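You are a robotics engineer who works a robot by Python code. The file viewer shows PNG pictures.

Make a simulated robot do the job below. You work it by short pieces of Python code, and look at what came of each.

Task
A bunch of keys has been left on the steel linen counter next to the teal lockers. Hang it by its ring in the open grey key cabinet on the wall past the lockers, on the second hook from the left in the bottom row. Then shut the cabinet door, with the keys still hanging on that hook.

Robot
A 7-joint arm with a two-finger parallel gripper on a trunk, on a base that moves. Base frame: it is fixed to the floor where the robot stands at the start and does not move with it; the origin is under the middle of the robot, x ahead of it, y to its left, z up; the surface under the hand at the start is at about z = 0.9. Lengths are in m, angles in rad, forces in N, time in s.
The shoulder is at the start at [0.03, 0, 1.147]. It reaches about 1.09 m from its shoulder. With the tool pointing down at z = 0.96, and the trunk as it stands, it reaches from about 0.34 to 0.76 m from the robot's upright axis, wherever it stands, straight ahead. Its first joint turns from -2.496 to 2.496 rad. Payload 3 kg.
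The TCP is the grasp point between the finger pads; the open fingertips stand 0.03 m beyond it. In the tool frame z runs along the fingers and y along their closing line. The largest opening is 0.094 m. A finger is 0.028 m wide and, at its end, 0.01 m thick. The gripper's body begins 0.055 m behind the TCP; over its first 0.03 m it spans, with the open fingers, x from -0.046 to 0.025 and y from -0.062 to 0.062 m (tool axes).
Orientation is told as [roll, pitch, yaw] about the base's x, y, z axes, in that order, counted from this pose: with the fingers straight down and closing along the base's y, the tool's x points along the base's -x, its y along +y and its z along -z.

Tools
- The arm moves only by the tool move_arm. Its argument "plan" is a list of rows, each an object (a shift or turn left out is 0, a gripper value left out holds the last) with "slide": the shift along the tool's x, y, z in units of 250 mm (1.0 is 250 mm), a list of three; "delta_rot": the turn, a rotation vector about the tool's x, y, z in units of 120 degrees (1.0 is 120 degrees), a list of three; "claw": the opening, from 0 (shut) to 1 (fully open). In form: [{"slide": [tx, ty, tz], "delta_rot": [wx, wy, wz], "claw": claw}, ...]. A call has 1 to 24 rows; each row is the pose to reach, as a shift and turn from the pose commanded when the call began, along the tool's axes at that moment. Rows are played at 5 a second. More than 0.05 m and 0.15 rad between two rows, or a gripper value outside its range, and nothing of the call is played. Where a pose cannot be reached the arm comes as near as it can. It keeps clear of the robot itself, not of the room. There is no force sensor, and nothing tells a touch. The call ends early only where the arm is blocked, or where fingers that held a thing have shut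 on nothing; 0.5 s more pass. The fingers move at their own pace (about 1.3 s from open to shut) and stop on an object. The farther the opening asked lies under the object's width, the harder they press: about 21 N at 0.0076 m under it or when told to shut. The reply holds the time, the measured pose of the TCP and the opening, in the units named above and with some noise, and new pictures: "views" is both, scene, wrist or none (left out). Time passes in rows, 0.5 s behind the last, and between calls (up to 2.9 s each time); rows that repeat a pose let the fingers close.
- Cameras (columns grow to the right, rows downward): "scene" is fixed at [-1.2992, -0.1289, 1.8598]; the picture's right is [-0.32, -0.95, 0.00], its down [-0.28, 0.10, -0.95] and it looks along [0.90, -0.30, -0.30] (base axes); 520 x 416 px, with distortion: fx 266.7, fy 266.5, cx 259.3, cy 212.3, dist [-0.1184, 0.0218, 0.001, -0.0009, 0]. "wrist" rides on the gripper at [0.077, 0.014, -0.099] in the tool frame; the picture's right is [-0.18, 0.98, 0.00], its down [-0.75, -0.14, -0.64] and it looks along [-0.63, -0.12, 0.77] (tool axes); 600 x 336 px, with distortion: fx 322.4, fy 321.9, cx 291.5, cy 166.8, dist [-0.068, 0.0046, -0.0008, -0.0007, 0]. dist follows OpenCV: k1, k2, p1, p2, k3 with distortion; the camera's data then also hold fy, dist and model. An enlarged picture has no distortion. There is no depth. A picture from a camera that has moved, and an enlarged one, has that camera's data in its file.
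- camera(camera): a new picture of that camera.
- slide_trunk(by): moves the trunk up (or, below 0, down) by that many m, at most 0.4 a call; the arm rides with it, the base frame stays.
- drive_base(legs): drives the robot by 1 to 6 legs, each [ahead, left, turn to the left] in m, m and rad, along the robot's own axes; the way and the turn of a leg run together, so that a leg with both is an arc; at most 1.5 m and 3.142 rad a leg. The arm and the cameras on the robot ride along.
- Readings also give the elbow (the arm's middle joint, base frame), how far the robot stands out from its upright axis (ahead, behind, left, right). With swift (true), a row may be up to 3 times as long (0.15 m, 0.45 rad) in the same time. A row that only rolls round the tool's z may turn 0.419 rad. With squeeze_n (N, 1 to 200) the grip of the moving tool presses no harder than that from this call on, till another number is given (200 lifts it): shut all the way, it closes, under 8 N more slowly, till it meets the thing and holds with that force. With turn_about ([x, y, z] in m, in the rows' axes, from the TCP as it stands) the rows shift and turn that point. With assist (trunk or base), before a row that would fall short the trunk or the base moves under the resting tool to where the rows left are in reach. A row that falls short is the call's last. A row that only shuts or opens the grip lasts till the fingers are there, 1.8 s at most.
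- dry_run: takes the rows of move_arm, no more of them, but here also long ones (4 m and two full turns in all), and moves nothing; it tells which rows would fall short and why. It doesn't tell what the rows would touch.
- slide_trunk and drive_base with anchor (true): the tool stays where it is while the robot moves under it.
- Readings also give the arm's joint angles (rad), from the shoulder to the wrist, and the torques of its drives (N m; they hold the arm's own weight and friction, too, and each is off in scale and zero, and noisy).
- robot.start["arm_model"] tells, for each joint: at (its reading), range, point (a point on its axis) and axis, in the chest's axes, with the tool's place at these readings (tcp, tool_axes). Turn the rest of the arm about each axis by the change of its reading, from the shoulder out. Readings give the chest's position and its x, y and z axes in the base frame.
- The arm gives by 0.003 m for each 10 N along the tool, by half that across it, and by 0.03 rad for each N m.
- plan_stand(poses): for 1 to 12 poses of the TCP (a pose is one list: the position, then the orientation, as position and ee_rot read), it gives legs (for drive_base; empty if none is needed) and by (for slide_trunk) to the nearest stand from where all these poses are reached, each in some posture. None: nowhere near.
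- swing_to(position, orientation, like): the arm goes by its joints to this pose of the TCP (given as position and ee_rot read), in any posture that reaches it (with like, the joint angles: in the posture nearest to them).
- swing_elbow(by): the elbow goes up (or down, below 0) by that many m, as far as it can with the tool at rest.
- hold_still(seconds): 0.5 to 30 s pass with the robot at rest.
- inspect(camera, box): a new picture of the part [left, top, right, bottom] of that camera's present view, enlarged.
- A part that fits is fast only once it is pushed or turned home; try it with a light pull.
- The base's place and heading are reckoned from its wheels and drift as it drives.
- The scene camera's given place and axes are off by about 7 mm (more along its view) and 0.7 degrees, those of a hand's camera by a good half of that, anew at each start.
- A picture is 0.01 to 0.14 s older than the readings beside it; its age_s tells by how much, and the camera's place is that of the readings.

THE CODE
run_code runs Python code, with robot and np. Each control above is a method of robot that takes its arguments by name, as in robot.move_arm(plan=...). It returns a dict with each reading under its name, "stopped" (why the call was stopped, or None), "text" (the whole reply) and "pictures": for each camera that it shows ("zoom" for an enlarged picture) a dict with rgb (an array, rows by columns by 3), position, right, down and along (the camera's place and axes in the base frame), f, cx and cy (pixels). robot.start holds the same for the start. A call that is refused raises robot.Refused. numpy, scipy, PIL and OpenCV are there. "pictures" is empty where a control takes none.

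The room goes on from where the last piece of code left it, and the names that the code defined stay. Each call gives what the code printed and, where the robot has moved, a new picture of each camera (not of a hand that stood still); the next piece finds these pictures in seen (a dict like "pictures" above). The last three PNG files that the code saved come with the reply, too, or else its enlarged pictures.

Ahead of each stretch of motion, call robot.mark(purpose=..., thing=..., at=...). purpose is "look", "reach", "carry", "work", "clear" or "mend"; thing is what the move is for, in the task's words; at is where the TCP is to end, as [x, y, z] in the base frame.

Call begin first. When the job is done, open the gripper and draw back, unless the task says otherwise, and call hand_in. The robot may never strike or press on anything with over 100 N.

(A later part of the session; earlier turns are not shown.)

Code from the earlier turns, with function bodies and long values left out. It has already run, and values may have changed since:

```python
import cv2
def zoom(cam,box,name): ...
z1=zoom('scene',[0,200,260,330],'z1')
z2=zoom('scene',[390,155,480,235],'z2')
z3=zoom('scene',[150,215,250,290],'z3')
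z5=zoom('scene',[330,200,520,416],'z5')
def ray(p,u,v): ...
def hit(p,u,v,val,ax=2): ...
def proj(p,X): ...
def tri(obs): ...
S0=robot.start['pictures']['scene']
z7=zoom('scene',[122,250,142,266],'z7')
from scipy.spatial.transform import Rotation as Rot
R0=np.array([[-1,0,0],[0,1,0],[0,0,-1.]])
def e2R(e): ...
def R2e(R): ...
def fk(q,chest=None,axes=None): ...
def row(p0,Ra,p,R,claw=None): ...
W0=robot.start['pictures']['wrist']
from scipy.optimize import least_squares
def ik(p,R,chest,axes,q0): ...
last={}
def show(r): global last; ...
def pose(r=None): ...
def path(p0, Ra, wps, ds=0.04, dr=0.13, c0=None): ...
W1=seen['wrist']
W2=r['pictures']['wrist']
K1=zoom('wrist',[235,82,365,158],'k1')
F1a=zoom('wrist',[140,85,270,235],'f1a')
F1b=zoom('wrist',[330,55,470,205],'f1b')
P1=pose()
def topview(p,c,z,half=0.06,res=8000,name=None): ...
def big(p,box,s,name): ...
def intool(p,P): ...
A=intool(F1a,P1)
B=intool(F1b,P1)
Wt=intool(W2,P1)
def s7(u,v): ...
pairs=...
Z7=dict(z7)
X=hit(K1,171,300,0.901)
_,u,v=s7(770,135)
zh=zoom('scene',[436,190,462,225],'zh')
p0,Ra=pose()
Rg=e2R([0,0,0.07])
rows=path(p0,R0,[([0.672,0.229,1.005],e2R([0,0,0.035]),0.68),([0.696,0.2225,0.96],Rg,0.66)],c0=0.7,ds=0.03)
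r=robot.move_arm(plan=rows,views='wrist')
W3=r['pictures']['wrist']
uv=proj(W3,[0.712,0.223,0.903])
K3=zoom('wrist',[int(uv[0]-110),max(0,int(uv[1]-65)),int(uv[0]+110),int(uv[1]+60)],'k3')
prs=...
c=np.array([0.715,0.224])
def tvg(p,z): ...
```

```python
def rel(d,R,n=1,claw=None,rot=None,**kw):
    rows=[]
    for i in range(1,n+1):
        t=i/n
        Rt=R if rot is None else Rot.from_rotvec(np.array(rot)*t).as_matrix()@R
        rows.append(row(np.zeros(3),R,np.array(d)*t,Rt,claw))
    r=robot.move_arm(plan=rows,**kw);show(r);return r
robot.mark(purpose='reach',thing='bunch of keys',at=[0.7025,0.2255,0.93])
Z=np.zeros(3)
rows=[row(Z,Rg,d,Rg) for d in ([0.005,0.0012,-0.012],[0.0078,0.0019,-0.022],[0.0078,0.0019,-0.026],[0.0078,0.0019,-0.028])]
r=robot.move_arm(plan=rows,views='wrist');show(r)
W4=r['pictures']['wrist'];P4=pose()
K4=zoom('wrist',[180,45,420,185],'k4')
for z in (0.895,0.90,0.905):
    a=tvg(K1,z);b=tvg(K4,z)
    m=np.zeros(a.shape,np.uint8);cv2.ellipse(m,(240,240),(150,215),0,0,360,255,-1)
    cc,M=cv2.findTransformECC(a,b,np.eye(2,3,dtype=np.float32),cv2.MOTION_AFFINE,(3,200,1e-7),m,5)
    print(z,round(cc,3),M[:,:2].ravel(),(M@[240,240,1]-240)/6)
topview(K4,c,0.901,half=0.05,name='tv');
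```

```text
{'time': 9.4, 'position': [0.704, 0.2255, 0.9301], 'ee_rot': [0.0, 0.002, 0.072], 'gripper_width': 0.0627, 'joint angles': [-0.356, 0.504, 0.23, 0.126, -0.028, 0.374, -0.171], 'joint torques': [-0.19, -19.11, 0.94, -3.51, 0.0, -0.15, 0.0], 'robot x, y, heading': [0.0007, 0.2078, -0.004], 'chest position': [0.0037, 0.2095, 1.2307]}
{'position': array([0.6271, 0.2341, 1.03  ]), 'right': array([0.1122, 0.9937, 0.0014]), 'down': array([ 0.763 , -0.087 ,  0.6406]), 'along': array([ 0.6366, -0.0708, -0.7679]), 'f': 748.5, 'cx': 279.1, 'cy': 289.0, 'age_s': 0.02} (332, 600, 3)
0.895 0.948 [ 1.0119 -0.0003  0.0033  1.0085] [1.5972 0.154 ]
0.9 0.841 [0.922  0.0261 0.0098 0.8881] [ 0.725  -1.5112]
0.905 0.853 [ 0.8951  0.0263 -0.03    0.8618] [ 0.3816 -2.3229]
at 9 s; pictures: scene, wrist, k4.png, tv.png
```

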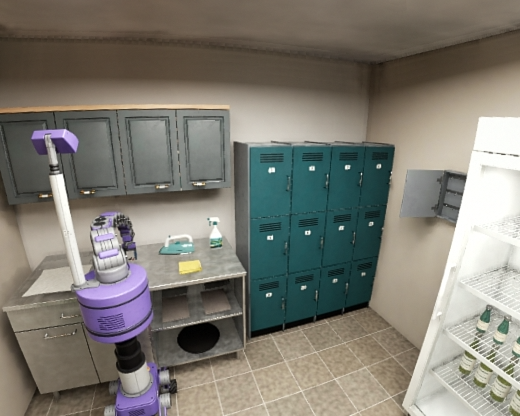

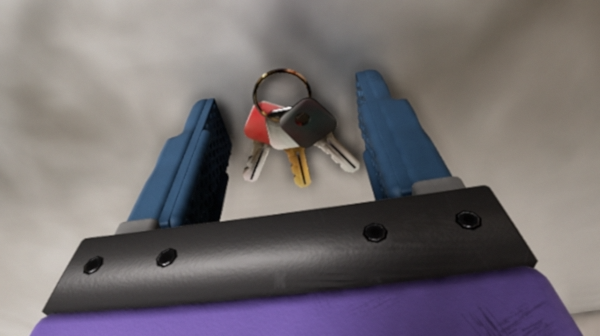

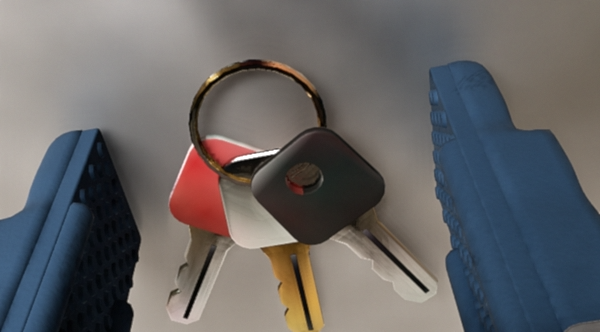

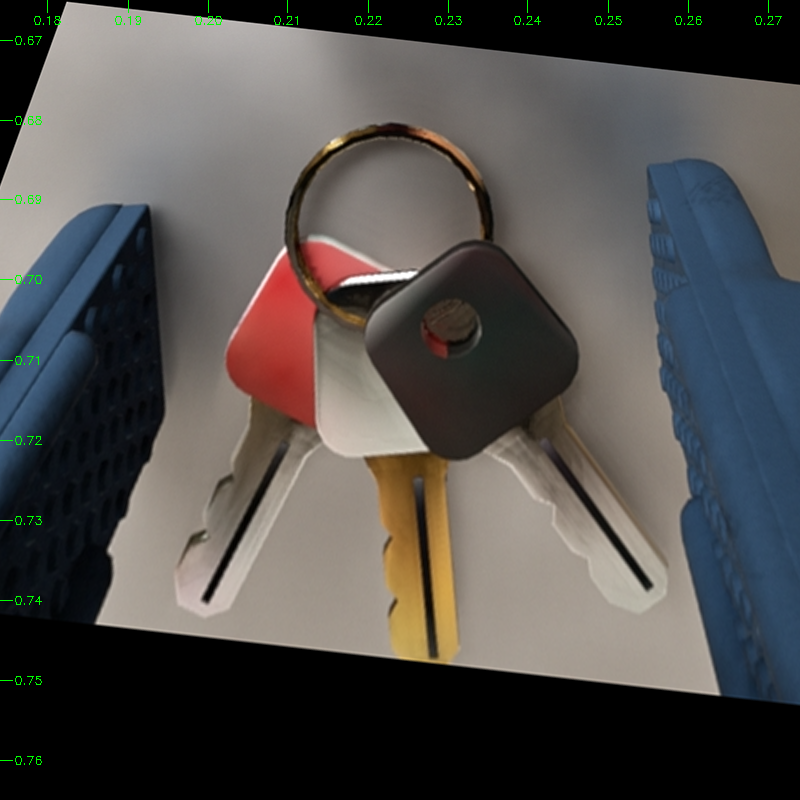

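```python
robot.mark(purpose='reach',thing='bunch of keys',at=[0.7055,0.2255,0.925])
r=rel([0.0015,0,-0.005],Rg,n=2,views='wrist')
P5=pose()
K5=zoom('wrist',[180,45,420,185],'k5')
def ecc(pa,pb,z):
    a=tvg(pa,z);b=tvg(pb,z)
    a=a[20:460,100:430];M=np.array([[1,0,100],[0,1,20]],np.float32)
    cc,M=cv2.findTransformECC(a[:, :-25],b,M,cv2.MOTION_AFFINE,(3,200,1e-7),None,5)
    print(z,round(cc,3),M[:,:2].ravel(),(M@[140,220,1]-240)/6)
for pa in (K1,K3,K4): ecc(pa,K5,0.898)
topview(K5,c,0.897,half=0.05,name='tv');
```

```text
{'time': 10.0, 'position': [0.7021, 0.2254, 0.9304], 'ee_rot': [0.0, 0.002, 0.072], 'gripper_width': 0.0629, 'joint angles': [-0.354, 0.506, 0.23, 0.124, -0.023, 0.374, -0.171], 'joint torques': [2.09, -7.53, 2.43, 1.99, -0.32, -3.05, -0.13], 'robot x, y, heading': [0.0008, 0.2078, -0.004], 'chest position': [0.004, 0.209, 1.231]}
{'position': array([0.6261, 0.2349, 1.0298]), 'right': array([0.1126, 0.9937, 0.001 ]), 'down': array([ 0.7631, -0.0872,  0.6403]), 'along': array([ 0.6364, -0.0713, -0.7681]), 'f': 748.5, 'cx': 279.1, 'cy': 289.0, 'age_s': 0.019} (332, 600, 3)
0.898 0.878 [0.9622 0.0178 0.0299 0.9339] [ 1.4783 -0.8509]
0.898 0.844 [0.9401 0.026  0.0468 0.9151] [-0.8104  0.0539]
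0.898 0.97 [0.9916 0.0035 0.0061 0.9817] [ 0.3375 -0.4497]
at 10 s; pictures: scene, wrist, k5.png, tv.png
```

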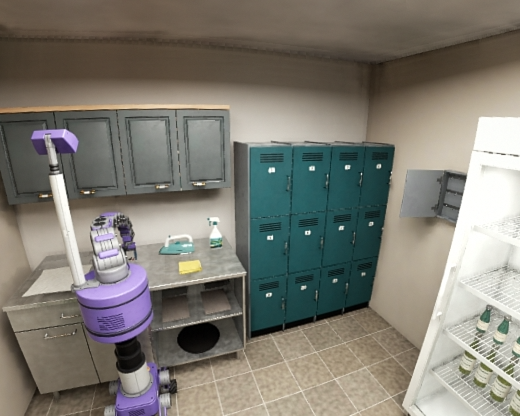

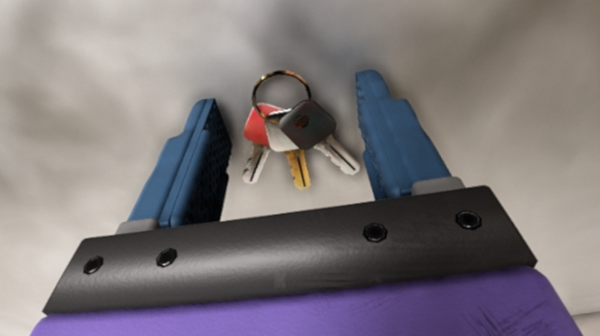

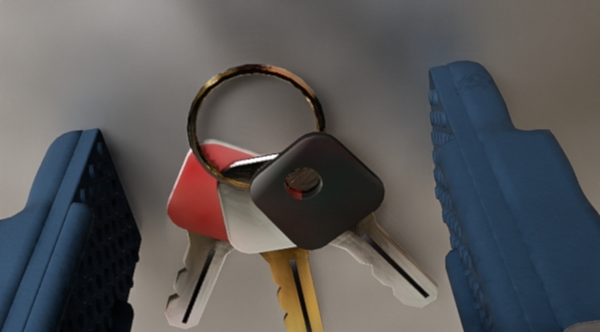

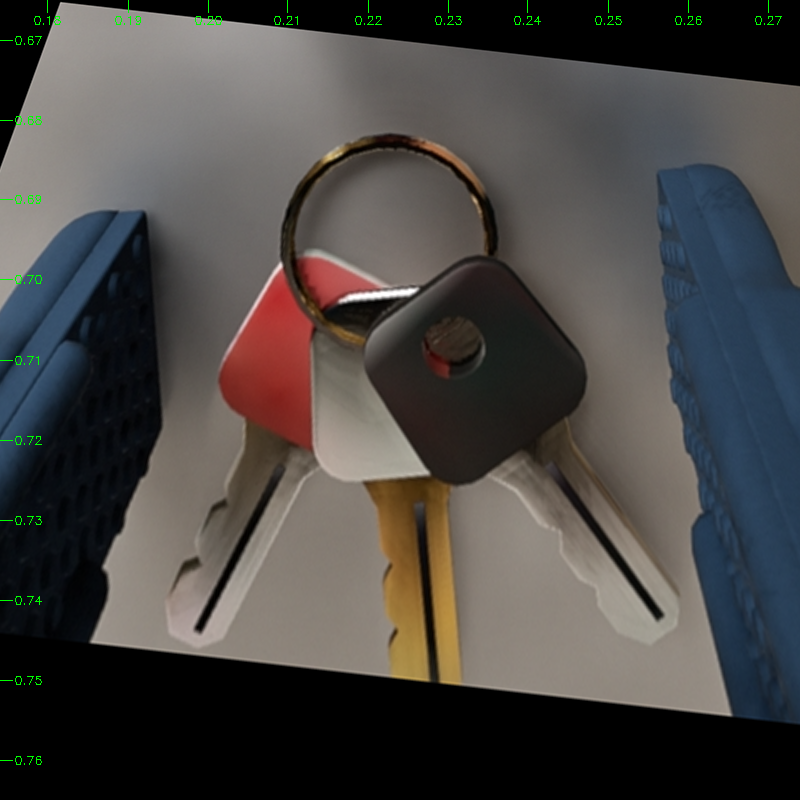

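```python
robot.mark(purpose='reach',thing='bunch of keys',at=[0.7045,0.2255,0.93])
rows=[row(Z,Rg,[-0.0005,0,0.0048],Rg),row(Z,Rg,[-0.0005,0,0.0048],Rg,0.0)]
r=robot.move_arm(plan=rows,views='wrist',squeeze_n=15);show(r)
P6=pose()
K6=zoom('wrist',[180,45,420,200],'k6')
```

```text
time: 11.5
position: [0.7037, 0.2241, 0.9315]
ee_rot: [0.0, 0.0, 0.072]
gripper_width: 0.0363
joint angles: [-0.353, 0.504, 0.23, 0.126, -0.028, 0.374, -0.173]
joint torques: [0.48, -14.91, 1.28, -0.81, 0.07, 0.62, -0.09]
elbow: [0.5135, 0.2413, 1.3028]
joints allow a turn about the tool's z of: [3.142, -3.142]
trunk travel left (down, up): [-0.238, 0.152]
robot x, y, heading: [0.0007, 0.2078, -0.004]
stands out: [0.759, 0.271, 0.257, 0.257]
chest position: [0.0049, 0.2085, 1.2309]
chest axes: [[1.0, -0.0049, -0.0032], [0.0049, 1.0, -0.001], [0.0032, 0.001, 1.0]]
stopped in row 2: the held thing left the tool; the commanded pose is now the measured one
{'position': array([0.6264, 0.2333, 1.0307]), 'right': array([0.113 , 0.9936, 0.0004]), 'down': array([ 0.7629, -0.087 ,  0.6407]), 'along': array([ 0.6366, -0.0721, -0.7678]), 'f': 676.2, 'cx': 281.1, 'cy': 261.0, 'age_s': 0.04} (332, 600, 3)
at 12 s; pictures: scene, wrist, k6.png
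```

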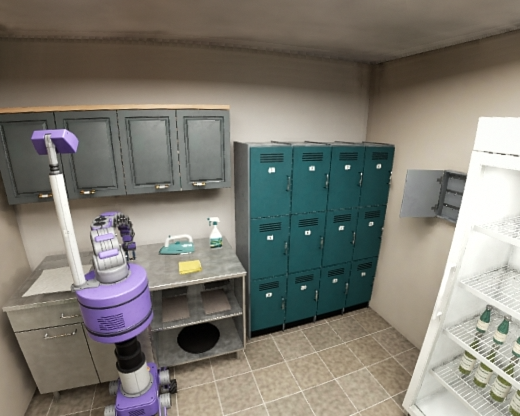

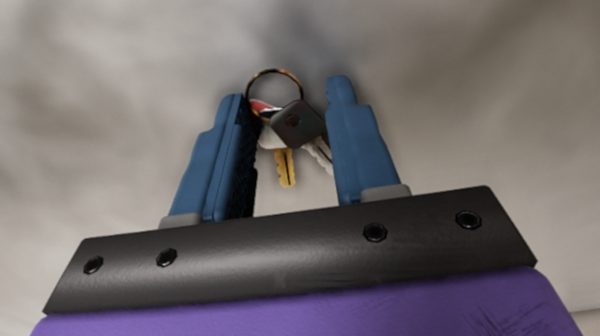

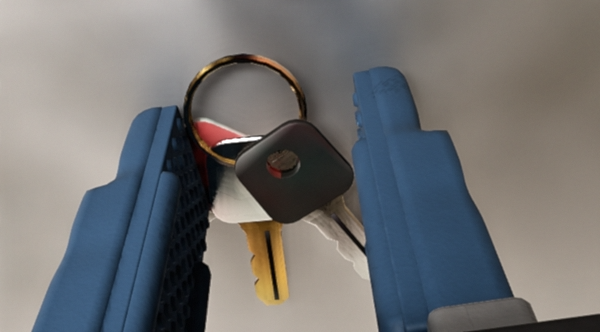

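```python
K7=zoom('wrist',[225,60,345,160],'k7')
big(K7,(130,0,470,332),3,'k7b')
topview(K6,c,0.904,half=0.05,name='tv');
r=robot.camera(camera='wrist');print(r['text'])
```

```text
{'position': array([0.6264, 0.2333, 1.0307]), 'right': array([0.113 , 0.9936, 0.0004]), 'down': array([ 0.7629, -0.087 ,  0.6407]), 'along': array([ 0.6366, -0.0721, -0.7678]), 'f': 1058.1, 'cx': 321.4, 'cy': 354.2, 'age_s': 0.04} (332, 600, 3)
taken
at 12 s; pictures: k7.png, k7b.png, tv.png
```

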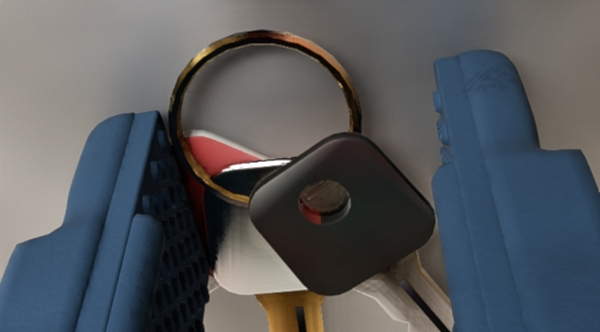

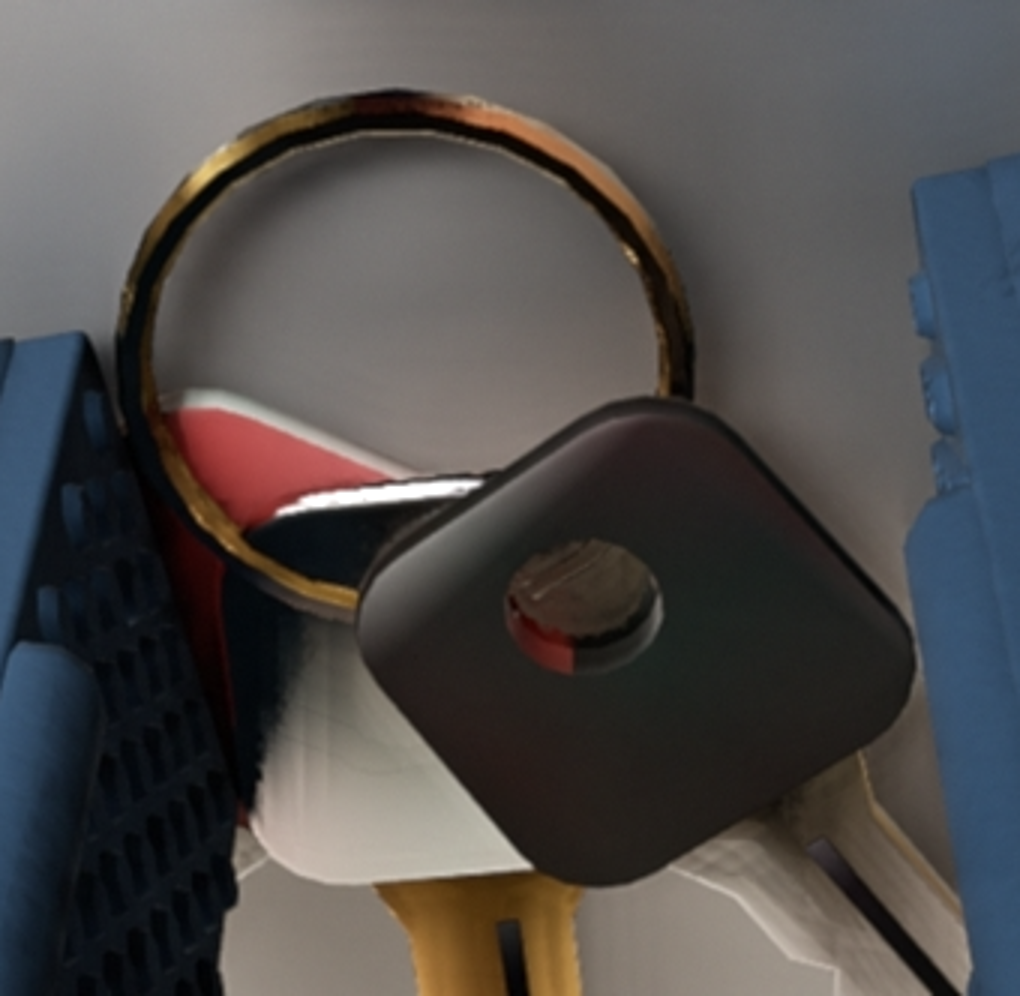

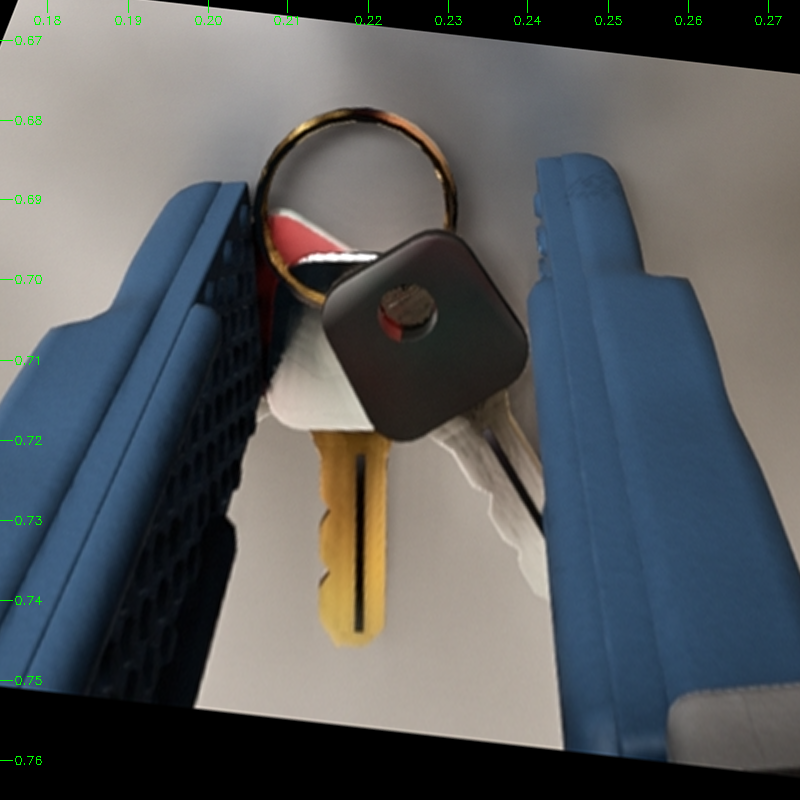

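```python
robot.mark(purpose='carry',thing='bunch of keys',at=[0.695,0.224,0.955])
rows=[row(Z,Rg,[0,0,0],Rg,0.0)]+[row(Z,Rg,d,Rg,0.0) for d in ([0,0,0.004],[-0.002,0,0.012],[-0.008,0,0.024])]
r=robot.move_arm(plan=rows,views='wrist',squeeze_n=12);show(r)
P8=pose()
K8=zoom('wrist',[180,45,420,200],'k8')
K8z=zoom('wrist',[225,60,345,160],'k8z')
```

```text
{'time': 12.8, 'position': [0.6971, 0.2253, 0.9551], 'ee_rot': [0.0, 0.003, 0.072], 'gripper_width': 0.036, 'joint angles': [-0.36, 0.473, 0.239, 0.152, -0.077, 0.367, -0.155], 'joint torques': [-0.09, -19.71, 0.52, -2.79, 0.17, -0.36, 0.02], 'robot x, y, heading': [0.0007, 0.2078, -0.004], 'chest position': [0.0051, 0.2084, 1.2309]}
{'position': array([0.6183, 0.2365, 1.0556]), 'right': array([ 0.114 ,  0.9935, -0.0001]), 'down': array([ 0.764 , -0.0876,  0.6393]), 'along': array([ 0.6352, -0.073 , -0.7689]), 'f': 676.2, 'cx': 281.1, 'cy': 261.0, 'age_s': 0.031} (332, 600, 3)
{'position': array([0.6183, 0.2365, 1.0556]), 'right': array([ 0.114 ,  0.9935, -0.0001]), 'down': array([ 0.764 , -0.0876,  0.6393]), 'along': array([ 0.6352, -0.073 , -0.7689]), 'f': 1058.1, 'cx': 321.4, 'cy': 354.2, 'age_s': 0.031} (332, 600, 3)
at 13 s; pictures: scene, wrist, k8.png, k8z.png
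```

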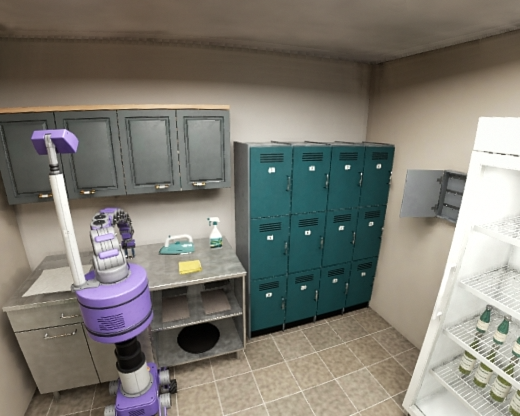

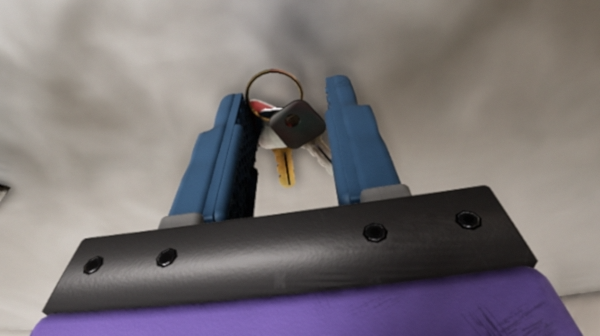

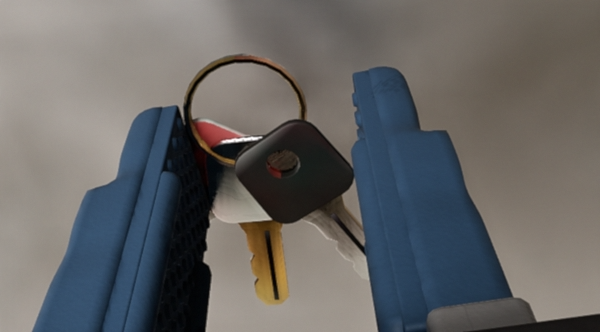

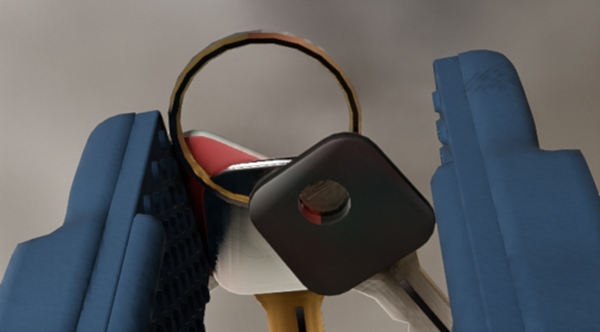

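```python
Ht=hit(z2,301,87,-1.985,1);Hb=hit(z2,247,320,-1.985,1);print(Ht,Hb)
print('door free',hit(z2,101,88,Ht[2]),hit(z2,60,323,Hb[2]),hit(z2,96,88,Ht[2]))
def zhp(u,v): return (zh,150+u/4,100+v/4)
for nm,q in dict(root=(650,420),bend=(630,428),low=(603,530),bot=(575,547),bot2=(540,546),tip=(515,510)).items(): print(nm,hit(*zhp(*q),-0.085,0))
print('floor of cab',hit(zh,153,291,-2.05,1),hit(zh,97,300,-1.985,1))
Rh=np.array([[0,0,1],[-1,0,0],[0,-1,0.]]).T
print(R2e(Rh))
# arm postures in the robot's own frame, tool ahead, camera on top
Rl=np.array([[0,0,1],[0,-1,0],[1,0,0.]]).T
rng=np.random.default_rng(0)
for cz in (1.231,1.10):
 for P in ([0.55,0,1.32],[0.65,0,1.32],[0.75,0,1.32],[0.85,0,1.32],[0.92,0,1.32]):
    sols=[]
    for qq in ([0,0.2,0,0.4,0,-0.3,2.9],[0,0.2,0,0.4,2.8,0.3,0.3],[-0.3,0.2,0.2,0.4,-0.8,-0.3,-2.4],[0,0.5,0,-0.1,0.5,0.1,2.6]):
        q,e=ik(np.array(P),Rl,np.array([0,0,cz]),np.eye(3),np.array(qq,float))
        sols.append((q.round(2).tolist(),round(e,3)))
    print(cz,P,*sols,sep='\n   ')
```

```text
[ 0.0016 -1.985   1.6055] [ 0.0052 -1.985   1.2523]
door free [ 0.0852 -1.7045  1.6055] [ 0.0846 -1.7037  1.2523] [ 0.0875 -1.6977  1.6055]
root [-0.085  -2.0433  1.3456]
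bend [-0.085  -2.0392  1.3447]
low [-0.085  -2.0387  1.3282]
bot [-0.085  -2.0333  1.3259]
bot2 [-0.085  -2.0254  1.3268]
tip [-0.085  -2.0178  1.3334]
floor of cab [ 0.0032 -2.05    1.2616] [-0.0073 -1.985   1.2654]
solution.py:74: UserWarning: Gimbal lock detected. Setting third angle to zero since it is not possible to uniquely determine all angles.
[-1.5708  1.5708  0.    ]
1.231
   [0.55, 0, 1.32]
   ([-0.01, 0.21, 0.09, 0.59, -0.09, -0.47, 3.0], np.float64(0.0))
   ([-0.04, 0.25, 0.63, 0.65, 2.39, 0.47, -0.97], np.float64(0.071))
   ([0.02, 0.21, -0.1, 0.59, 0.09, -0.47, -3.0], np.float64(0.0))
   ([-0.64, 0.65, 0.63, -0.3, 0.85, 0.33, 3.0], np.float64(0.146))
1.231
   [0.65, 0, 1.32]
   ([-0.05, 0.21, 0.12, 0.49, -0.11, -0.34, 3.0], np.float64(0.0))
   ([-0.03, 0.22, 0.26, 0.62, 2.86, 0.5, -0.42], np.float64(0.0))
   ([0.05, 0.21, -0.12, 0.49, 0.11, -0.34, -3.0], np.float64(0.0))
   ([-0.68, 0.65, 0.63, -0.3, 0.77, 0.33, 3.0], np.float64(0.058))
1.231
   [0.75, 0, 1.32]
   ([-0.15, 0.25, 0.2, 0.37, -0.2, -0.22, 3.0], np.float64(0.0))
   ([-0.16, 0.25, 0.31, 0.5, 2.86, 0.38, -0.35], np.float64(0.0))
   ([0.15, 0.25, -0.2, 0.37, 0.19, -0.22, -3.0], np.float64(0.0))
   ([-0.71, 0.6, 0.54, -0.24, 0.49, 0.28, 3.0], np.float64(0.0))
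1.231
   [0.85, 0, 1.32]
   ([0.28, 0.32, -0.22, 0.2, 0.39, -0.08, 3.0], np.float64(0.0))
   ([-0.25, 0.33, 0.26, 0.33, 2.86, 0.25, -0.08], np.float64(0.0))
   ([-0.47, 0.35, 0.33, 0.14, -0.88, -0.05, -2.59], np.float64(0.0))
   ([-0.36, 0.52, 0.27, -0.14, 0.34, 0.2, 2.84], np.float64(0.0))
1.231
   [0.92, 0, 1.32]
   ([0.0, 0.43, 0.01, 0.02, 0.13, 0.07, 3.0], np.float64(0.021))
   ([-0.04, 0.43, 0.05, 0.14, 2.86, 0.1, 0.24], np.float64(0.022))
   ([0.03, 0.43, -0.03, 0.02, -0.14, 0.07, -2.99], np.float64(0.021))
   ([0.0, 0.43, 0.01, 0.02, 0.13, 0.07, 3.0], np.float64(0.021))
1.1
   [0.55, 0, 1.32]
   ([-0.01, 0.06, 0.1, 0.58, -0.03, -0.31, 2.96], np.float64(0.0))
   ([0.16, -0.02, -0.63, 0.65, 2.86, 0.38, 1.38], np.float64(0.059))
   ([0.02, 0.05, -0.2, 0.58, 0.06, -0.3, -2.78], np.float64(0.0))
   ([-1.07, 0.36, 0.63, -0.3, -0.03, 0.51, 2.66], np.float64(0.12))
1.1
   [0.65, 0, 1.32]
   ([-0.04, 0.1, 0.1, 0.48, -0.04, -0.22, 2.98], np.float64(0.0))
   ([-0.15, 0.09, 0.63, 0.6, 2.86, 0.36, -1.08], np.float64(0.012))
   ([0.06, 0.1, -0.15, 0.48, 0.06, -0.22, -2.9], np.float64(0.0))
   ([-0.83, 0.49, 0.63, -0.3, 0.43, 0.43, 2.91], np.float64(0.032))
1.1
   [0.75, 0, 1.32]
   ([-0.08, 0.17, 0.11, 0.37, -0.06, -0.13, 3.0], np.float64(0.0))
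   ([-0.43, 0.11, 0.63, 0.43, 2.86, 0.23, -0.93], np.float64(0.005))
   ([0.08, 0.16, -0.11, 0.37, 0.06, -0.13, -3.0], np.float64(0.0))
   ([-0.46, 0.51, 0.36, -0.29, 0.28, 0.4, 3.0], np.float64(0.0))
1.1
   [0.85, 0, 1.32]
   ([0.17, 0.25, -0.13, 0.2, 0.32, -0.01, 3.0], np.float64(0.0))
   ([-0.3, 0.26, 0.29, 0.3, 2.86, 0.15, -0.16], np.float64(0.0))
   ([-0.34, 0.26, 0.22, 0.18, -0.91, 0.0, -2.55], np.float64(0.0))
   ([-0.33, 0.43, 0.24, -0.13, 0.19, 0.26, 2.88], np.float64(0.0))
1.1
   [0.92, 0, 1.32]
   ([-0.03, 0.36, 0.03, 0.02, 0.11, 0.13, 3.0], np.float64(0.027))
   ([0.02, 0.36, 0.01, 0.15, 2.86, 0.04, 0.27], np.float64(0.026))
   ([0.06, 0.36, -0.05, 0.02, -0.1, 0.13, -3.0], np.float64(0.026))
   ([-0.03, 0.36, 0.03, 0.02, 0.11, 0.13, 3.0], np.float64(0.027))
at 13 s; pictures: none, as the robot has not moved
```

```python
print([hit(S0,u,415,0).round(2) for u in (20,100,180,260,340,400)])
print([hit(S0,u,415,0.4).round(2) for u in (20,100,180,260,340,400)])
pit=np.radians(12)
Rl2=Rot.from_rotvec([0,pit,0]).as_matrix()@Rl
p0,_=pose()
chest=np.array(last['chest position'])
def carry(sg,n=24):
    out=[]
    for i in range(1,n+1):
        t=i/n
        s=t
        p=(1-s)**2*p0+2*s*(1-s)*np.array([0.60,0.22,1.09])+s*s*np.array([0.52,0.21,1.33])
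        u=np.clip((t-0.12)/0.88,0,1)
        R=Rot.from_rotvec([0,-(np.pi/2-pit)*u,0]).as_matrix()@e2R([0,0,0.07+(sg*np.pi-0.07)*t])
        out.append((p,R))
    return out
for sg in (1,-1):
    q=np.array(last['joint angles']);w=carry(sg)
    for i,(p,R) in enumerate(w):
        q,e=ik(p,R,chest,np.eye(3),q)
        if i%4==3: print(sg,i,p.round(2),q.round(2),round(e,4))
    print(max(Rot.from_matrix(a[1].T@b[1]).magnitude() for a,b in zip(w,w[1:])), Rot.from_matrix(w[-1][1].T@Rl2).magnitude())
    rows=[row(p0,Rg,p,R) for p,R in w]
    print(robot.dry_run(plan=rows)['text'])
    for P in ([0.6,0.21,1.35],[0.7,0.21,1.35],[0.78,0.21,1.33],[0.83,0.21,1.32]):
        q,e=ik(np.array(P),Rl2,chest,np.eye(3),q);print('  ',P,q.round(2),round(e,4))
T8=intool(K8,P8);print(T8['position'])
```

```text
[array([0.3 , 1.12, 0.  ]), array([0.17, 0.56, 0.  ]), array([0.02, 0.01, 0.  ]), array([-0.14, -0.52,  0.  ]), array([-0.33, -1.05, -0.  ]), array([-0.5 , -1.44,  0.  ])]
[array([-0.04,  0.85,  0.4 ]), array([-0.15,  0.41,  0.4 ]), array([-0.26, -0.02,  0.4 ]), array([-0.39, -0.44,  0.4 ]), array([-0.54, -0.85,  0.4 ]), array([-0.67, -1.16,  0.4 ])]
1 3 [0.67 0.22 1.  ] [ 0.08  0.41 -0.09  0.19  0.05  0.36 -0.52] 0.0
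1 7 [0.63 0.22 1.06] [ 0.03  0.32 -0.05  0.35  0.07  0.16 -1.09] 0.0
1 11 [0.6  0.22 1.12] [-0.02  0.26 -0.04  0.45 -0.13 -0.01 -1.37] 0.0
1 15 [0.58 0.22 1.18] [ 0.02  0.22 -0.28  0.52 -0.11 -0.15 -1.47] 0.0
1 19 [0.55 0.21 1.25] [ 0.    0.18 -0.55  0.58  0.08 -0.26 -1.59] 0.0
1 23 [0.52 0.21 1.33] [-0.04  0.14 -0.63  0.63  0.27 -0.33 -2.03] 0.0
0.1432788866578848 1.8395198987787703e-16
would fall short: row 18, 19, 20, 21, 22, 23, 24 (row 18: joint 4 at its end (1 is at the shoulder); short by 0.008 m and 0.052 rad; the last pose is in reach with the trunk moved by -0.15 m; with assist the robot looks for a place from which the rows are in reach)
   [0.6, 0.21, 1.35] [ 0.08  0.11 -0.62  0.53  0.14 -0.23 -2.04] 0.0
   [0.7, 0.21, 1.35] [ 0.29  0.12 -0.62  0.4   0.12 -0.12 -2.1 ] 0.0
   [0.78, 0.21, 1.33] [ 0.43  0.19 -0.5   0.29  0.35 -0.04 -2.66] 0.0001
   [0.83, 0.21, 1.32] [ 0.2   0.27 -0.19  0.26  0.12 -0.03 -3.  ] 0.0057
-1 3 [0.67 0.22 1.  ] [-0.09  0.41  0.06  0.19 -0.05  0.36  0.47] 0.0
-1 7 [0.63 0.22 1.06] [-0.04  0.32  0.02  0.35 -0.07  0.16  1.06] 0.0
-1 11 [0.6  0.22 1.12] [ 0.    0.26  0.    0.45  0.16 -0.01  1.37] 0.0
-1 15 [0.58 0.22 1.18] [-0.04  0.22  0.25  0.52  0.14 -0.16  1.47] 0.0
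-1 19 [0.55 0.21 1.25] [-0.02  0.18  0.52  0.58 -0.06 -0.27  1.61] 0.0
-1 23 [0.52 0.21 1.33] [ 0.04  0.14  0.63  0.63 -0.26 -0.33  2.02] 0.0
0.14851085265547193 1.8395198987787703e-16
would fall short: row 18, 19, 20, 21, 22, 23, 24 (row 18: joint 4 at its end (1 is at the shoulder); short by 0.005 m and 0.035 rad; the last pose is in reach with the trunk moved by -0.15 m; with assist the robot looks for a place from which the rows are in reach)
   [0.6, 0.21, 1.35] [-0.09  0.11  0.62  0.53 -0.14 -0.23  2.03] 0.0
   [0.7, 0.21, 1.35] [-0.3   0.12  0.62  0.4  -0.11 -0.12  2.1 ] 0.0
   [0.78, 0.21, 1.33] [-0.42  0.2   0.48  0.29 -0.32 -0.04  2.69] 0.0001
   [0.83, 0.21, 1.32] [-0.17  0.28  0.16  0.26 -0.09 -0.03  3.  ] 0.0048
[ 0.0781  0.0168 -0.1003]
at 13 s; pictures: scene, wrist
```

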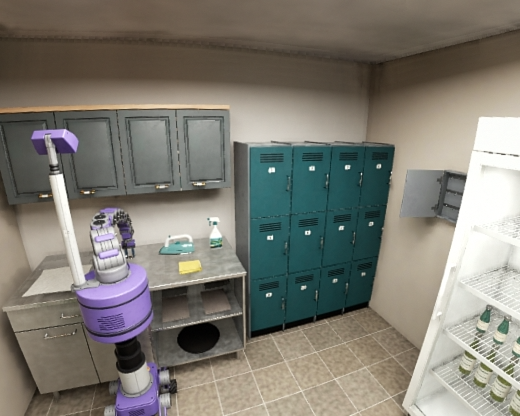

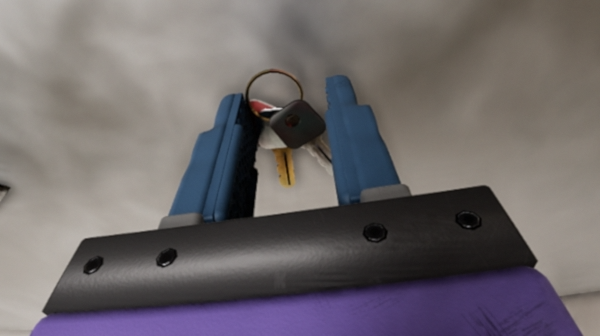

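```python
def carry(sg,end,pit,n=24):
    out=[]
    for i in range(1,n+1):
        t=i/n
        p=(1-t)**2*p0+2*t*(1-t)*np.array([0.58,0.22,1.14])+t*t*np.array(end)
        R=Rot.from_rotvec([0,-(np.pi/2-pit)*t,0]).as_matrix()@e2R([0,0,0.07+(sg*np.pi-0.07)*t])
        out.append((p,R))
    return out
for end,pd in (([0.52,0.21,1.42],12),([0.55,0.21,1.42],12),([0.50,0.21,1.36],30),([0.52,0.21,1.36],30),([0.58,0.21,1.38],12),([0.52,0.12,1.42],12)):
  for sg in (1,-1):
    w=carry(sg,end,np.radians(pd))
    print(end,pd,sg,robot.dry_run(plan=[row(p0,Rg,p,R) for p,R in w])['text'][:150])
    ex=[(np.array(P),Rl2) for P in ([0.62,0.13,1.40],[0.70,0.16,1.35],[0.75,0.19,1.33],[0.80,0.19,1.31])]
    print('     ',robot.dry_run(plan=[row(p0,Rg,p,R) for p,R in w[1::2]+ex])['text'][:200])
```

```text
[0.52, 0.21, 1.42] 12 1 would fall short: row 19, 20, 21, 22, 23, 24 (row 19: joint 4 at its end (1 is at the shoulder); short by 0.02 m and 0.122 rad; the last pose is in re
      would fall short: row 10, 11, 12, 13 (row 10: joint 4 at its end (1 is at the shoulder); short by 0.042 m and 0.279 rad; another posture of the arm reaches the last pose; with assist the robot looks f
[0.52, 0.21, 1.42] 12 -1 would fall short: row 19, 20, 21, 22, 23, 24 (row 19: joint 4 at its end (1 is at the shoulder); short by 0.016 m and 0.122 rad; the last pose is in r
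      would fall short: row 10, 11, 12, 13, 14, 15, 16 (row 10: joint 4 at its end (1 is at the shoulder); short by 0.03 m and 0.209 rad; another posture of the arm reaches the last pose; with assist the ro
[0.55, 0.21, 1.42] 12 1 would fall short: row 22, 23, 24 (row 22: joint 4 at its end (1 is at the shoulder); short by 0.011 m and 0.07 rad; the last pose is in reach with the
      would fall short: row 11, 12 (row 11: joint 4, 7 at its end (1 is at the shoulder); short by 0.009 m and 0.07 rad; another posture of the arm reaches the last pose; with assist the robot looks for a p
[0.55, 0.21, 1.42] 12 -1 would fall short: row 22, 23, 24 (row 22: joint 4 at its end (1 is at the shoulder); short by 0.013 m and 0.087 rad; the last pose is in reach with th
      would fall short: row 11, 12, 13, 14, 15, 16 (row 11: joint 4 at its end (1 is at the shoulder); short by 0.023 m and 0.175 rad; another posture of the arm reaches the last pose; with assist the robot
[0.5, 0.21, 1.36] 30 1 would fall short: row 23, 24 (row 23: joint 4 at its end (1 is at the shoulder); short by 0.018 m and 0.122 rad; the last pose is in reach with the tr
      would fall short: row 12 (row 12: joint 4 at its end (1 is at the shoulder); short by 0.032 m and 0.262 rad; another posture of the arm reaches the last pose; with assist the robot looks for a place f
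[0.5, 0.21, 1.36] 30 -1 would fall short: row 23, 24 (row 23: joint 4 at its end (1 is at the shoulder); short by 0.014 m and 0.122 rad; the last pose is in reach with the tr
      would fall short: row 12, 13, 14, 15, 16 (row 12: joint 4 at its end (1 is at the shoulder); short by 0.002 m and 0.384 rad; another posture of the arm reaches the last pose; with assist the robot loo
[0.52, 0.21, 1.36] 30 1 every row is in reach
      every row is in reach
[0.52, 0.21, 1.36] 30 -1 every row is in reach
      would fall short: row 13, 14, 15, 16 (row 13: joint 3, 5 at its end (1 is at the shoulder); short by 0.022 m and 0.07 rad; another posture of the arm reaches the last pose; with assist the robot looks
[0.58, 0.21, 1.38] 12 1 would fall short: row 24 (row 24: joint 4, 7 at its end (1 is at the shoulder); short by 0.019 m and 0.157 rad; the last pose is in reach with the tru
      would fall short: row 12 (row 12: joint 4, 7 at its end (1 is at the shoulder); short by 0.019 m and 0.175 rad; another posture of the arm reaches the last pose; with assist the robot looks for a plac
[0.58, 0.21, 1.38] 12 -1 would fall short: row 24 (row 24: joint 4, 5 at its end (1 is at the shoulder); short by 0.002 m and 0.157 rad; the last pose is in reach with the tru
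      would fall short: row 12, 13, 14, 15, 16 (row 12: joint 4, 5 at its end (1 is at the shoulder); short by 0.002 m and 0.192 rad; another posture of the arm reaches the last pose; with assist the robot 
[0.52, 0.12, 1.42] 12 1 would fall short: row 19, 20, 21, 22, 23, 24 (row 19: joint 4 at its end (1 is at the shoulder); short by 0.009 m and 0.052 rad; the last pose is in r
      would fall short: row 10, 11, 12 (row 10: joint 4 at its end (1 is at the shoulder); short by 0.035 m and 0.227 rad; another posture of the arm reaches the last pose; with assist the robot looks for a
[0.52, 0.12, 1.42] 12 -1 would fall short: row 20, 21, 22, 23, 24 (row 20: joint 4 at its end (1 is at the shoulder); short by 0.018 m and 0.14 rad; the last pose is in reach 
      would fall short: row 10, 11, 12, 13, 14, 15, 16 (row 10: joint 4 at its end (1 is at the shoulder); short by 0.03 m and 0.209 rad; another posture of the arm reaches the last pose; with assist the ro
at 13 s; pictures: scene, wrist
```

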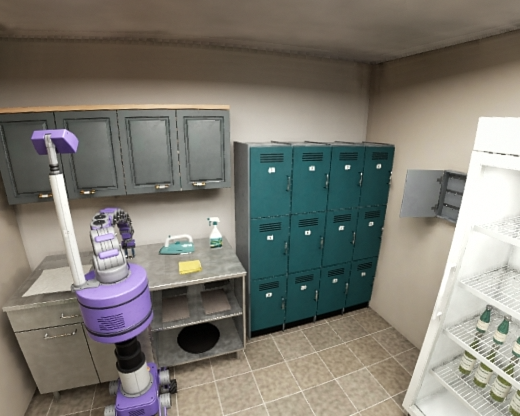

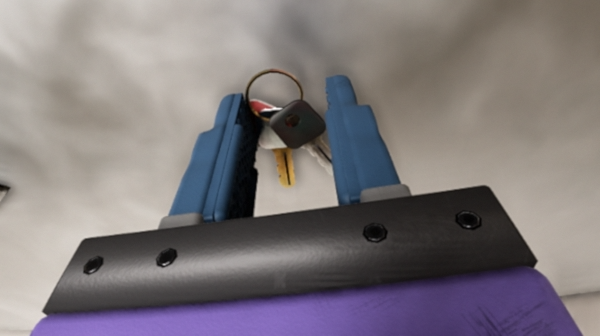

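```python
w=carry(1,[0.52,0.21,1.36],np.radians(30))
robot.mark(purpose='carry',thing='bunch of keys',at=[0.52,0.21,1.36])
r=robot.move_arm(plan=[row(p0,Rg,p,R) for p,R in w],views='wrist');show(r);print(r['text'])
K9=zoom('wrist',[225,60,345,160],'k9')
```

```text
{'time': 20.0, 'position': [0.5193, 0.209, 1.3612], 'ee_rot': [0.001, 1.048, -3.139], 'gripper_width': 0.036, 'joint angles': [-0.007, -0.042, -0.091, 0.637, -0.321, -0.119, -2.695], 'joint torques': [-0.03, -8.58, 1.64, -4.44, 0.46, -1.24, -0.02], 'robot x, y, heading': [0.0006, 0.2078, -0.004], 'chest position': [0.0022, 0.208, 1.2304]}
time: 20.0
position: [0.5193, 0.209, 1.3612]
ee_rot: [0.001, 1.048, -3.139]
gripper_width: 0.036
joint angles: [-0.007, -0.042, -0.091, 0.637, -0.321, -0.119, -2.695]
joint torques: [-0.03, -8.58, 1.64, -4.44, 0.46, -1.24, -0.02]
elbow: [0.1575, 0.2372, 1.6436]
joints allow a turn about the tool's z of: [6.283, -0.698]
trunk travel left (down, up): [-0.238, 0.152]
robot x, y, heading: [0.0006, 0.2078, -0.004]
stands out: [0.552, 0.271, 0.257, 0.257]
chest position: [0.0022, 0.208, 1.2304]
chest axes: [[1.0, -0.005, -0.0012], [0.005, 1.0, -0.0007], [0.0012, 0.0007, 1.0]]
{'position': array([0.4728, 0.1957, 1.477 ]), 'right': array([-0.088 , -0.9832, -0.1602]), 'down': array([-0.9338,  0.1375, -0.3304]), 'along': array([ 0.3468,  0.1205, -0.9301]), 'f': 1058.1, 'cx': 321.4, 'cy': 354.2, 'age_s': 0.036} (332, 600, 3)
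at 20 s; pictures: scene, wrist, k9.png
```

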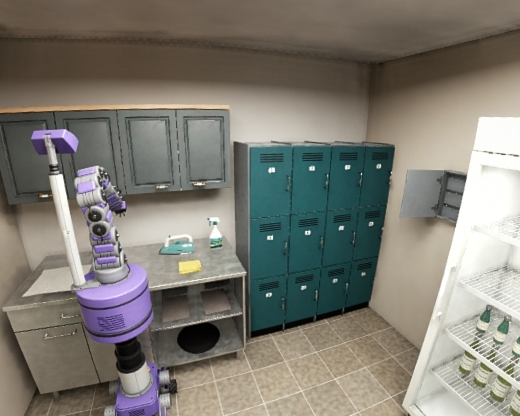

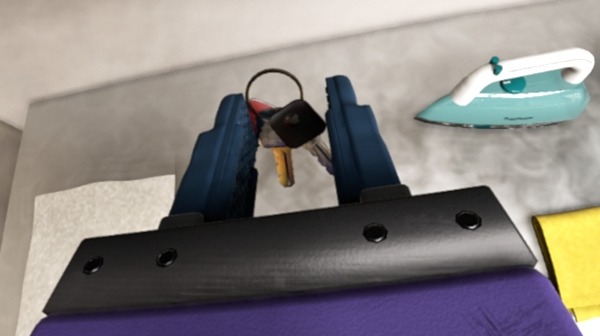

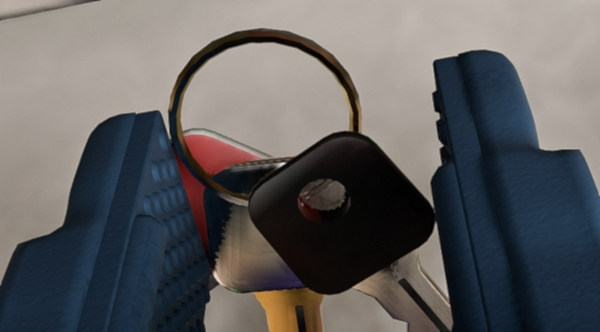

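```python
W9=seen['wrist']
known=[((z7,180+405/6,170+448/6),[0.6797,0.2235,0.9035]),((z7,180+770/6,170+135/6),[0.738,0.2,0.9015]),
       ((z1,181,246),hit(W0,323,53,0.902)),((z1,55,266),hit(W1,441,29,0.902)),((z3,275,297),None),((z3,261,243),None)][:4]
def rotcam(p,w,d=np.zeros(3)):
    q=dict(p);M=Rot.from_rotvec(w).as_matrix()
    for k in('right','down','along'): q[k]=M@p[k]
    q['position']=p['position']+d
    return q
def f(x):
    res=[]
    for (p,u,v),X in known:
        o,d=ray(rotcam(p,x[:3],x[3:]),u,v);res+=list(np.cross(np.array(X)-o,d)/0.003)
    return np.r_[res,x[:3]/0.01,x[3:]/0.007]
s=least_squares(f,np.zeros(6));print(np.degrees(s.x[:3]),s.x[3:],s.fun[:12].round(1))
SC=s.x.copy()
cs=lambda p:rotcam(p,SC[:3],SC[3:])
fl=[hit(cs(z5),*q,0) for q in [(185,183),(285,267),(262,382),(0,231)]];print(fl)
yw=(fl[0][1]+fl[1][1])/2
Ht=hit(cs(z2),301,87,yw+0.075,1);print('hinge',Ht,'free',hit(cs(z2),96,88,Ht[2]),'tip',hit(cs(zh),*zhp(515,510)[1:],yw+0.04,1))
print('counter corner',hit(cs(z1),494,209,0.9))
def twist(a,b):
    th=b[2]-a[2];d=np.array(b[:2])-a[:2];ang=-a[2]-th/2
    v=np.array([[np.cos(ang),-np.sin(ang)],[np.sin(ang),np.cos(ang)]])@d/np.sinc(th/2/np.pi)
    return [float(v[0]),float(v[1]),float(th)]
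def sim(a,legs):
    a=np.array(a,float);out=[]
    for l in legs:
        for i in range(50):
            th=a[2]+l[2]/100
            a=a+[(l[0]*np.cos(th)-l[1]*np.sin(th))/50,(l[0]*np.sin(th)+l[1]*np.cos(th))/50,l[2]/50];out.append(a)
    return np.array(out)
a0=np.array(last['robot x, y, heading'])
wp=[a0,np.array([-0.15,-0.74,0]),np.array([-0.11,-0.99,-np.pi/2])]
legs=[twist(a,b) for a,b in zip(wp,wp[1:])];print(legs)
tr=sim(a0,legs);tip=tr[:,:2]+0.55*np.c_[np.cos(tr[:,2]),np.sin(tr[:,2])]
print('corner',np.linalg.norm(tr[50:,:2]-[0.27,-0.56],axis=1).min(),'tip x max past cupboards',tip[tip[:,1]<-0.5,0].max(),'door',np.linalg.norm(tip-[0.06,-1.69],axis=1).min())
```

```text
[-0.5728  0.2767  0.0401] [ 0.0015 -0.0004 -0.0035] [-0.1  0.5  0.  -0.2 -0.1 -0.5  0.1 -0.5 -0.2  0.3  0.1  0.6]
[array([ 0.6052, -2.0779, -0.    ]), array([-0.0995, -2.1019,  0.    ]), array([-0.4815, -1.5167,  0.    ]), array([ 0.5823, -0.7855,  0.    ])]
hinge [ 0.0228 -2.0149  1.6107] free [ 0.0909 -1.7019  1.6107] tip [-0.0672 -2.0499  1.3356]
counter corner [ 0.2788 -0.5671  0.9   ]
[[-0.14870419919994646, -0.9480999362663297, 0.004], [0.22776546738526002, -0.16493361431346418, -1.5707963267948966]]
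corner 0.4384492563390071 tip x max past cupboards 0.43579796995983117 door 0.19357479873659966
at 20 s; pictures: none, as the robot has not moved
```

```python
wp.append(np.array([-0.10,-1.24,-np.pi/2]))
legs=[twist(a,b) for a,b in zip(wp,wp[1:])]
robot.mark(purpose='carry',thing='bunch of keys',at=[-0.10,-1.76,1.36])
r=robot.drive_base(legs=legs);show(r)
Z10=zoom('scene',[350,145,480,249],'z10')
K10=zoom('wrist',[225,60,345,160],'k10')
```

```text
{'time': 30.5, 'position': [-0.1316, -1.7843, 1.3616], 'ee_rot': [-0.002, 1.048, 1.53], 'gripper_width': 0.036, 'joint angles': [-0.007, -0.045, -0.089, 0.639, -0.323, -0.119, -2.695], 'joint torques': [-0.38, -7.87, 1.37, -4.33, 0.47, -1.4, 0.01], 'robot x, y, heading': [-0.1075, -1.2693, -1.616], 'chest position': [-0.1091, -1.2702, 1.2313]}
{'position': array([-1.2992, -0.1289,  1.8598]), 'right': array([-0.3187, -0.9479,  0.    ]), 'down': array([-0.2849,  0.0958, -0.9538]), 'along': array([ 0.904 , -0.3039, -0.3006]), 'f': 917.1, 'cx': -316.8, 'cy': 267.9, 'age_s': 0.059} (417, 520, 3)
{'position': array([-0.1442, -1.7359,  1.4767]), 'right': array([-0.9785,  0.1316, -0.159 ]), 'down': array([ 0.1787,  0.9255, -0.3338]), 'along': array([ 0.1033, -0.3551, -0.9291]), 'f': 1058.1, 'cx': 321.4, 'cy': 354.2, 'age_s': 0.023} (332, 600, 3)
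at 30 s; pictures: scene, wrist, z10.png, k10.png
```

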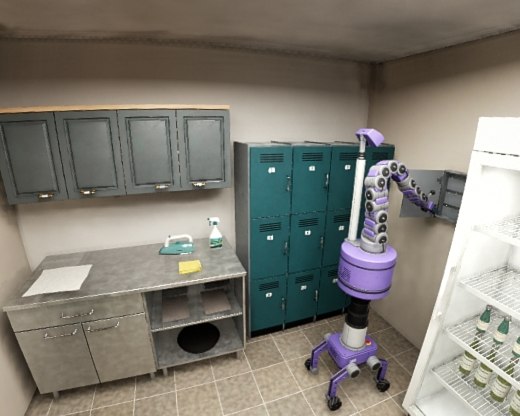

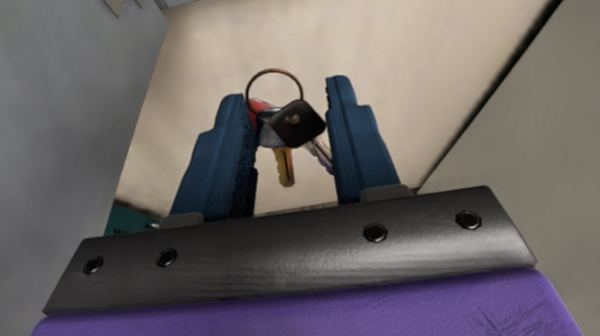

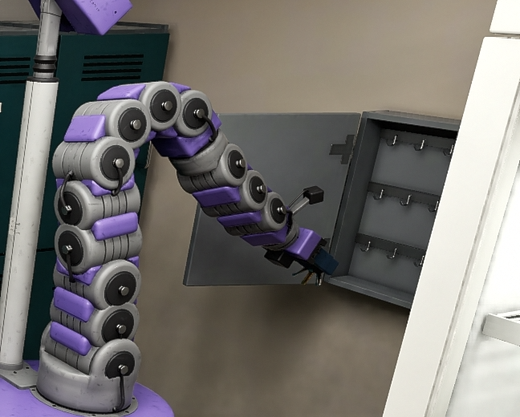

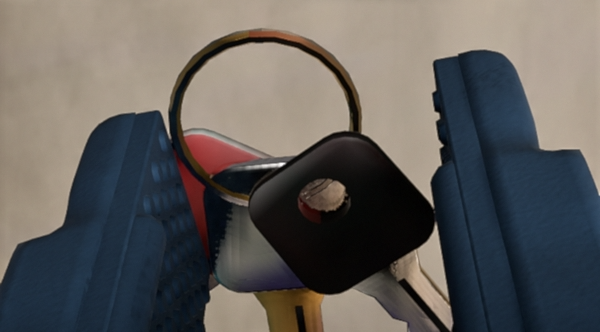

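```python
W10=seen['wrist'];P10=pose()
print('door bottom',[hit(W10,*q,1.245) for q in [(167,28),(140,112),(104,228),(163,9),(195,1)]])
print('wall/floor',[hit(W10,*q,0) for q in [(262,214),(332,202),(414,190)]])
Z11=zoom('scene',[410,185,455,225],'z11')
print(proj(cs(Z11),P10[0]+P10[1]@[0,0,0.03]),proj(cs(Z11),W10['position']))
Wz=zoom('wrist',[60,0,260,110],'wz')
```

```text
door bottom [array([-0.0119, -1.9984,  1.245 ]), array([ 0.013 , -1.9042,  1.245 ]), array([ 0.0418, -1.801 ,  1.245 ]), array([-0.0065, -2.027 ,  1.245 ]), array([-0.0427, -2.0264,  1.245 ])]
wall/floor [array([ 0.1918, -2.0901,  0.    ]), array([-0.1447, -2.0911,  0.    ]), array([-0.5222, -2.0808,  0.    ])]
{'position': array([-1.2992, -0.1289,  1.8598]), 'right': array([-0.3187, -0.9479,  0.    ]), 'down': array([-0.2849,  0.0958, -0.9538]), 'along': array([ 0.904 , -0.3039, -0.3006]), 'f': 2591.2, 'cx': -1523.6, 'cy': 286.7, 'age_s': 0.059} (417, 520, 3)
[310.1049 292.5371] [287.9869 113.1613]
{'position': array([-0.1442, -1.7359,  1.4767]), 'right': array([-0.9785,  0.1316, -0.159 ]), 'down': array([ 0.1787,  0.9255, -0.3338]), 'along': array([ 0.1033, -0.3551, -0.9291]), 'f': 896.8, 'cx': 683.9, 'cy': 490.4, 'age_s': 0.023} (332, 600, 3)
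at 30 s; pictures: z11.png, wz.png
```

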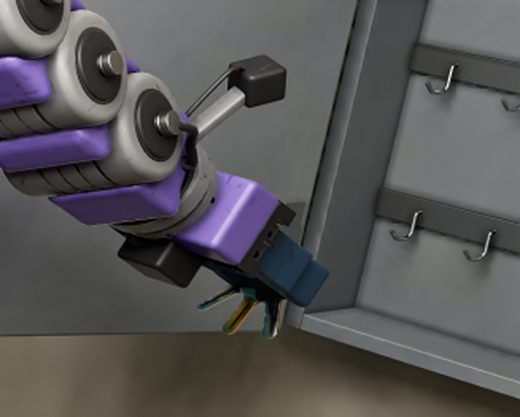

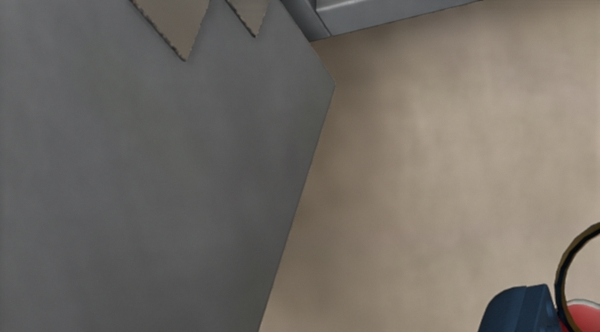

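```python
def Rhang(pd,yaw=0,roll=0):
    return Rot.from_rotvec([0,0,yaw]).as_matrix()@Rot.from_rotvec([np.radians(pd),0,0]).as_matrix()@Rh@Rot.from_rotvec([0,0,roll]).as_matrix()
RH=Rhang(10);print(RH)
p0,Ra=pose()
tgt=[-0.145,-1.925,1.375]
rows=path(p0,Ra,[(tgt,RH,None)],ds=0.03,dr=0.08)
print(robot.dry_run(plan=path(p0,Ra,[(tgt,RH,None),([-0.11,-1.99,1.335],RH,None),([-0.10,-2.04,1.315],RH,None)],ds=0.03,dr=0.08))['text'])
robot.mark(purpose='carry',thing='bunch of keys',at=tgt)
r=robot.move_arm(plan=rows,views='wrist');show(r)
W11=r['pictures']['wrist'];P11=pose()
```

```text
[[ 0.     -1.      0.    ]
 [-0.1736  0.     -0.9848]
 [ 0.9848  0.     -0.1736]]
every row is in reach
{'time': 31.9, 'position': [-0.1452, -1.9233, 1.3743], 'ee_rot': [0.01, 1.396, 1.581], 'gripper_width': 0.036, 'joint angles': [0.112, 0.082, -0.286, 0.578, -0.119, -0.297, -2.52], 'joint torques': [-0.05, -13.88, 3.99, -6.02, 1.03, -0.78, -0.07], 'robot x, y, heading': [-0.1077, -1.2676, -1.615], 'chest position': [-0.1091, -1.2715, 1.2308]}
at 32 s; pictures: scene, wrist
```

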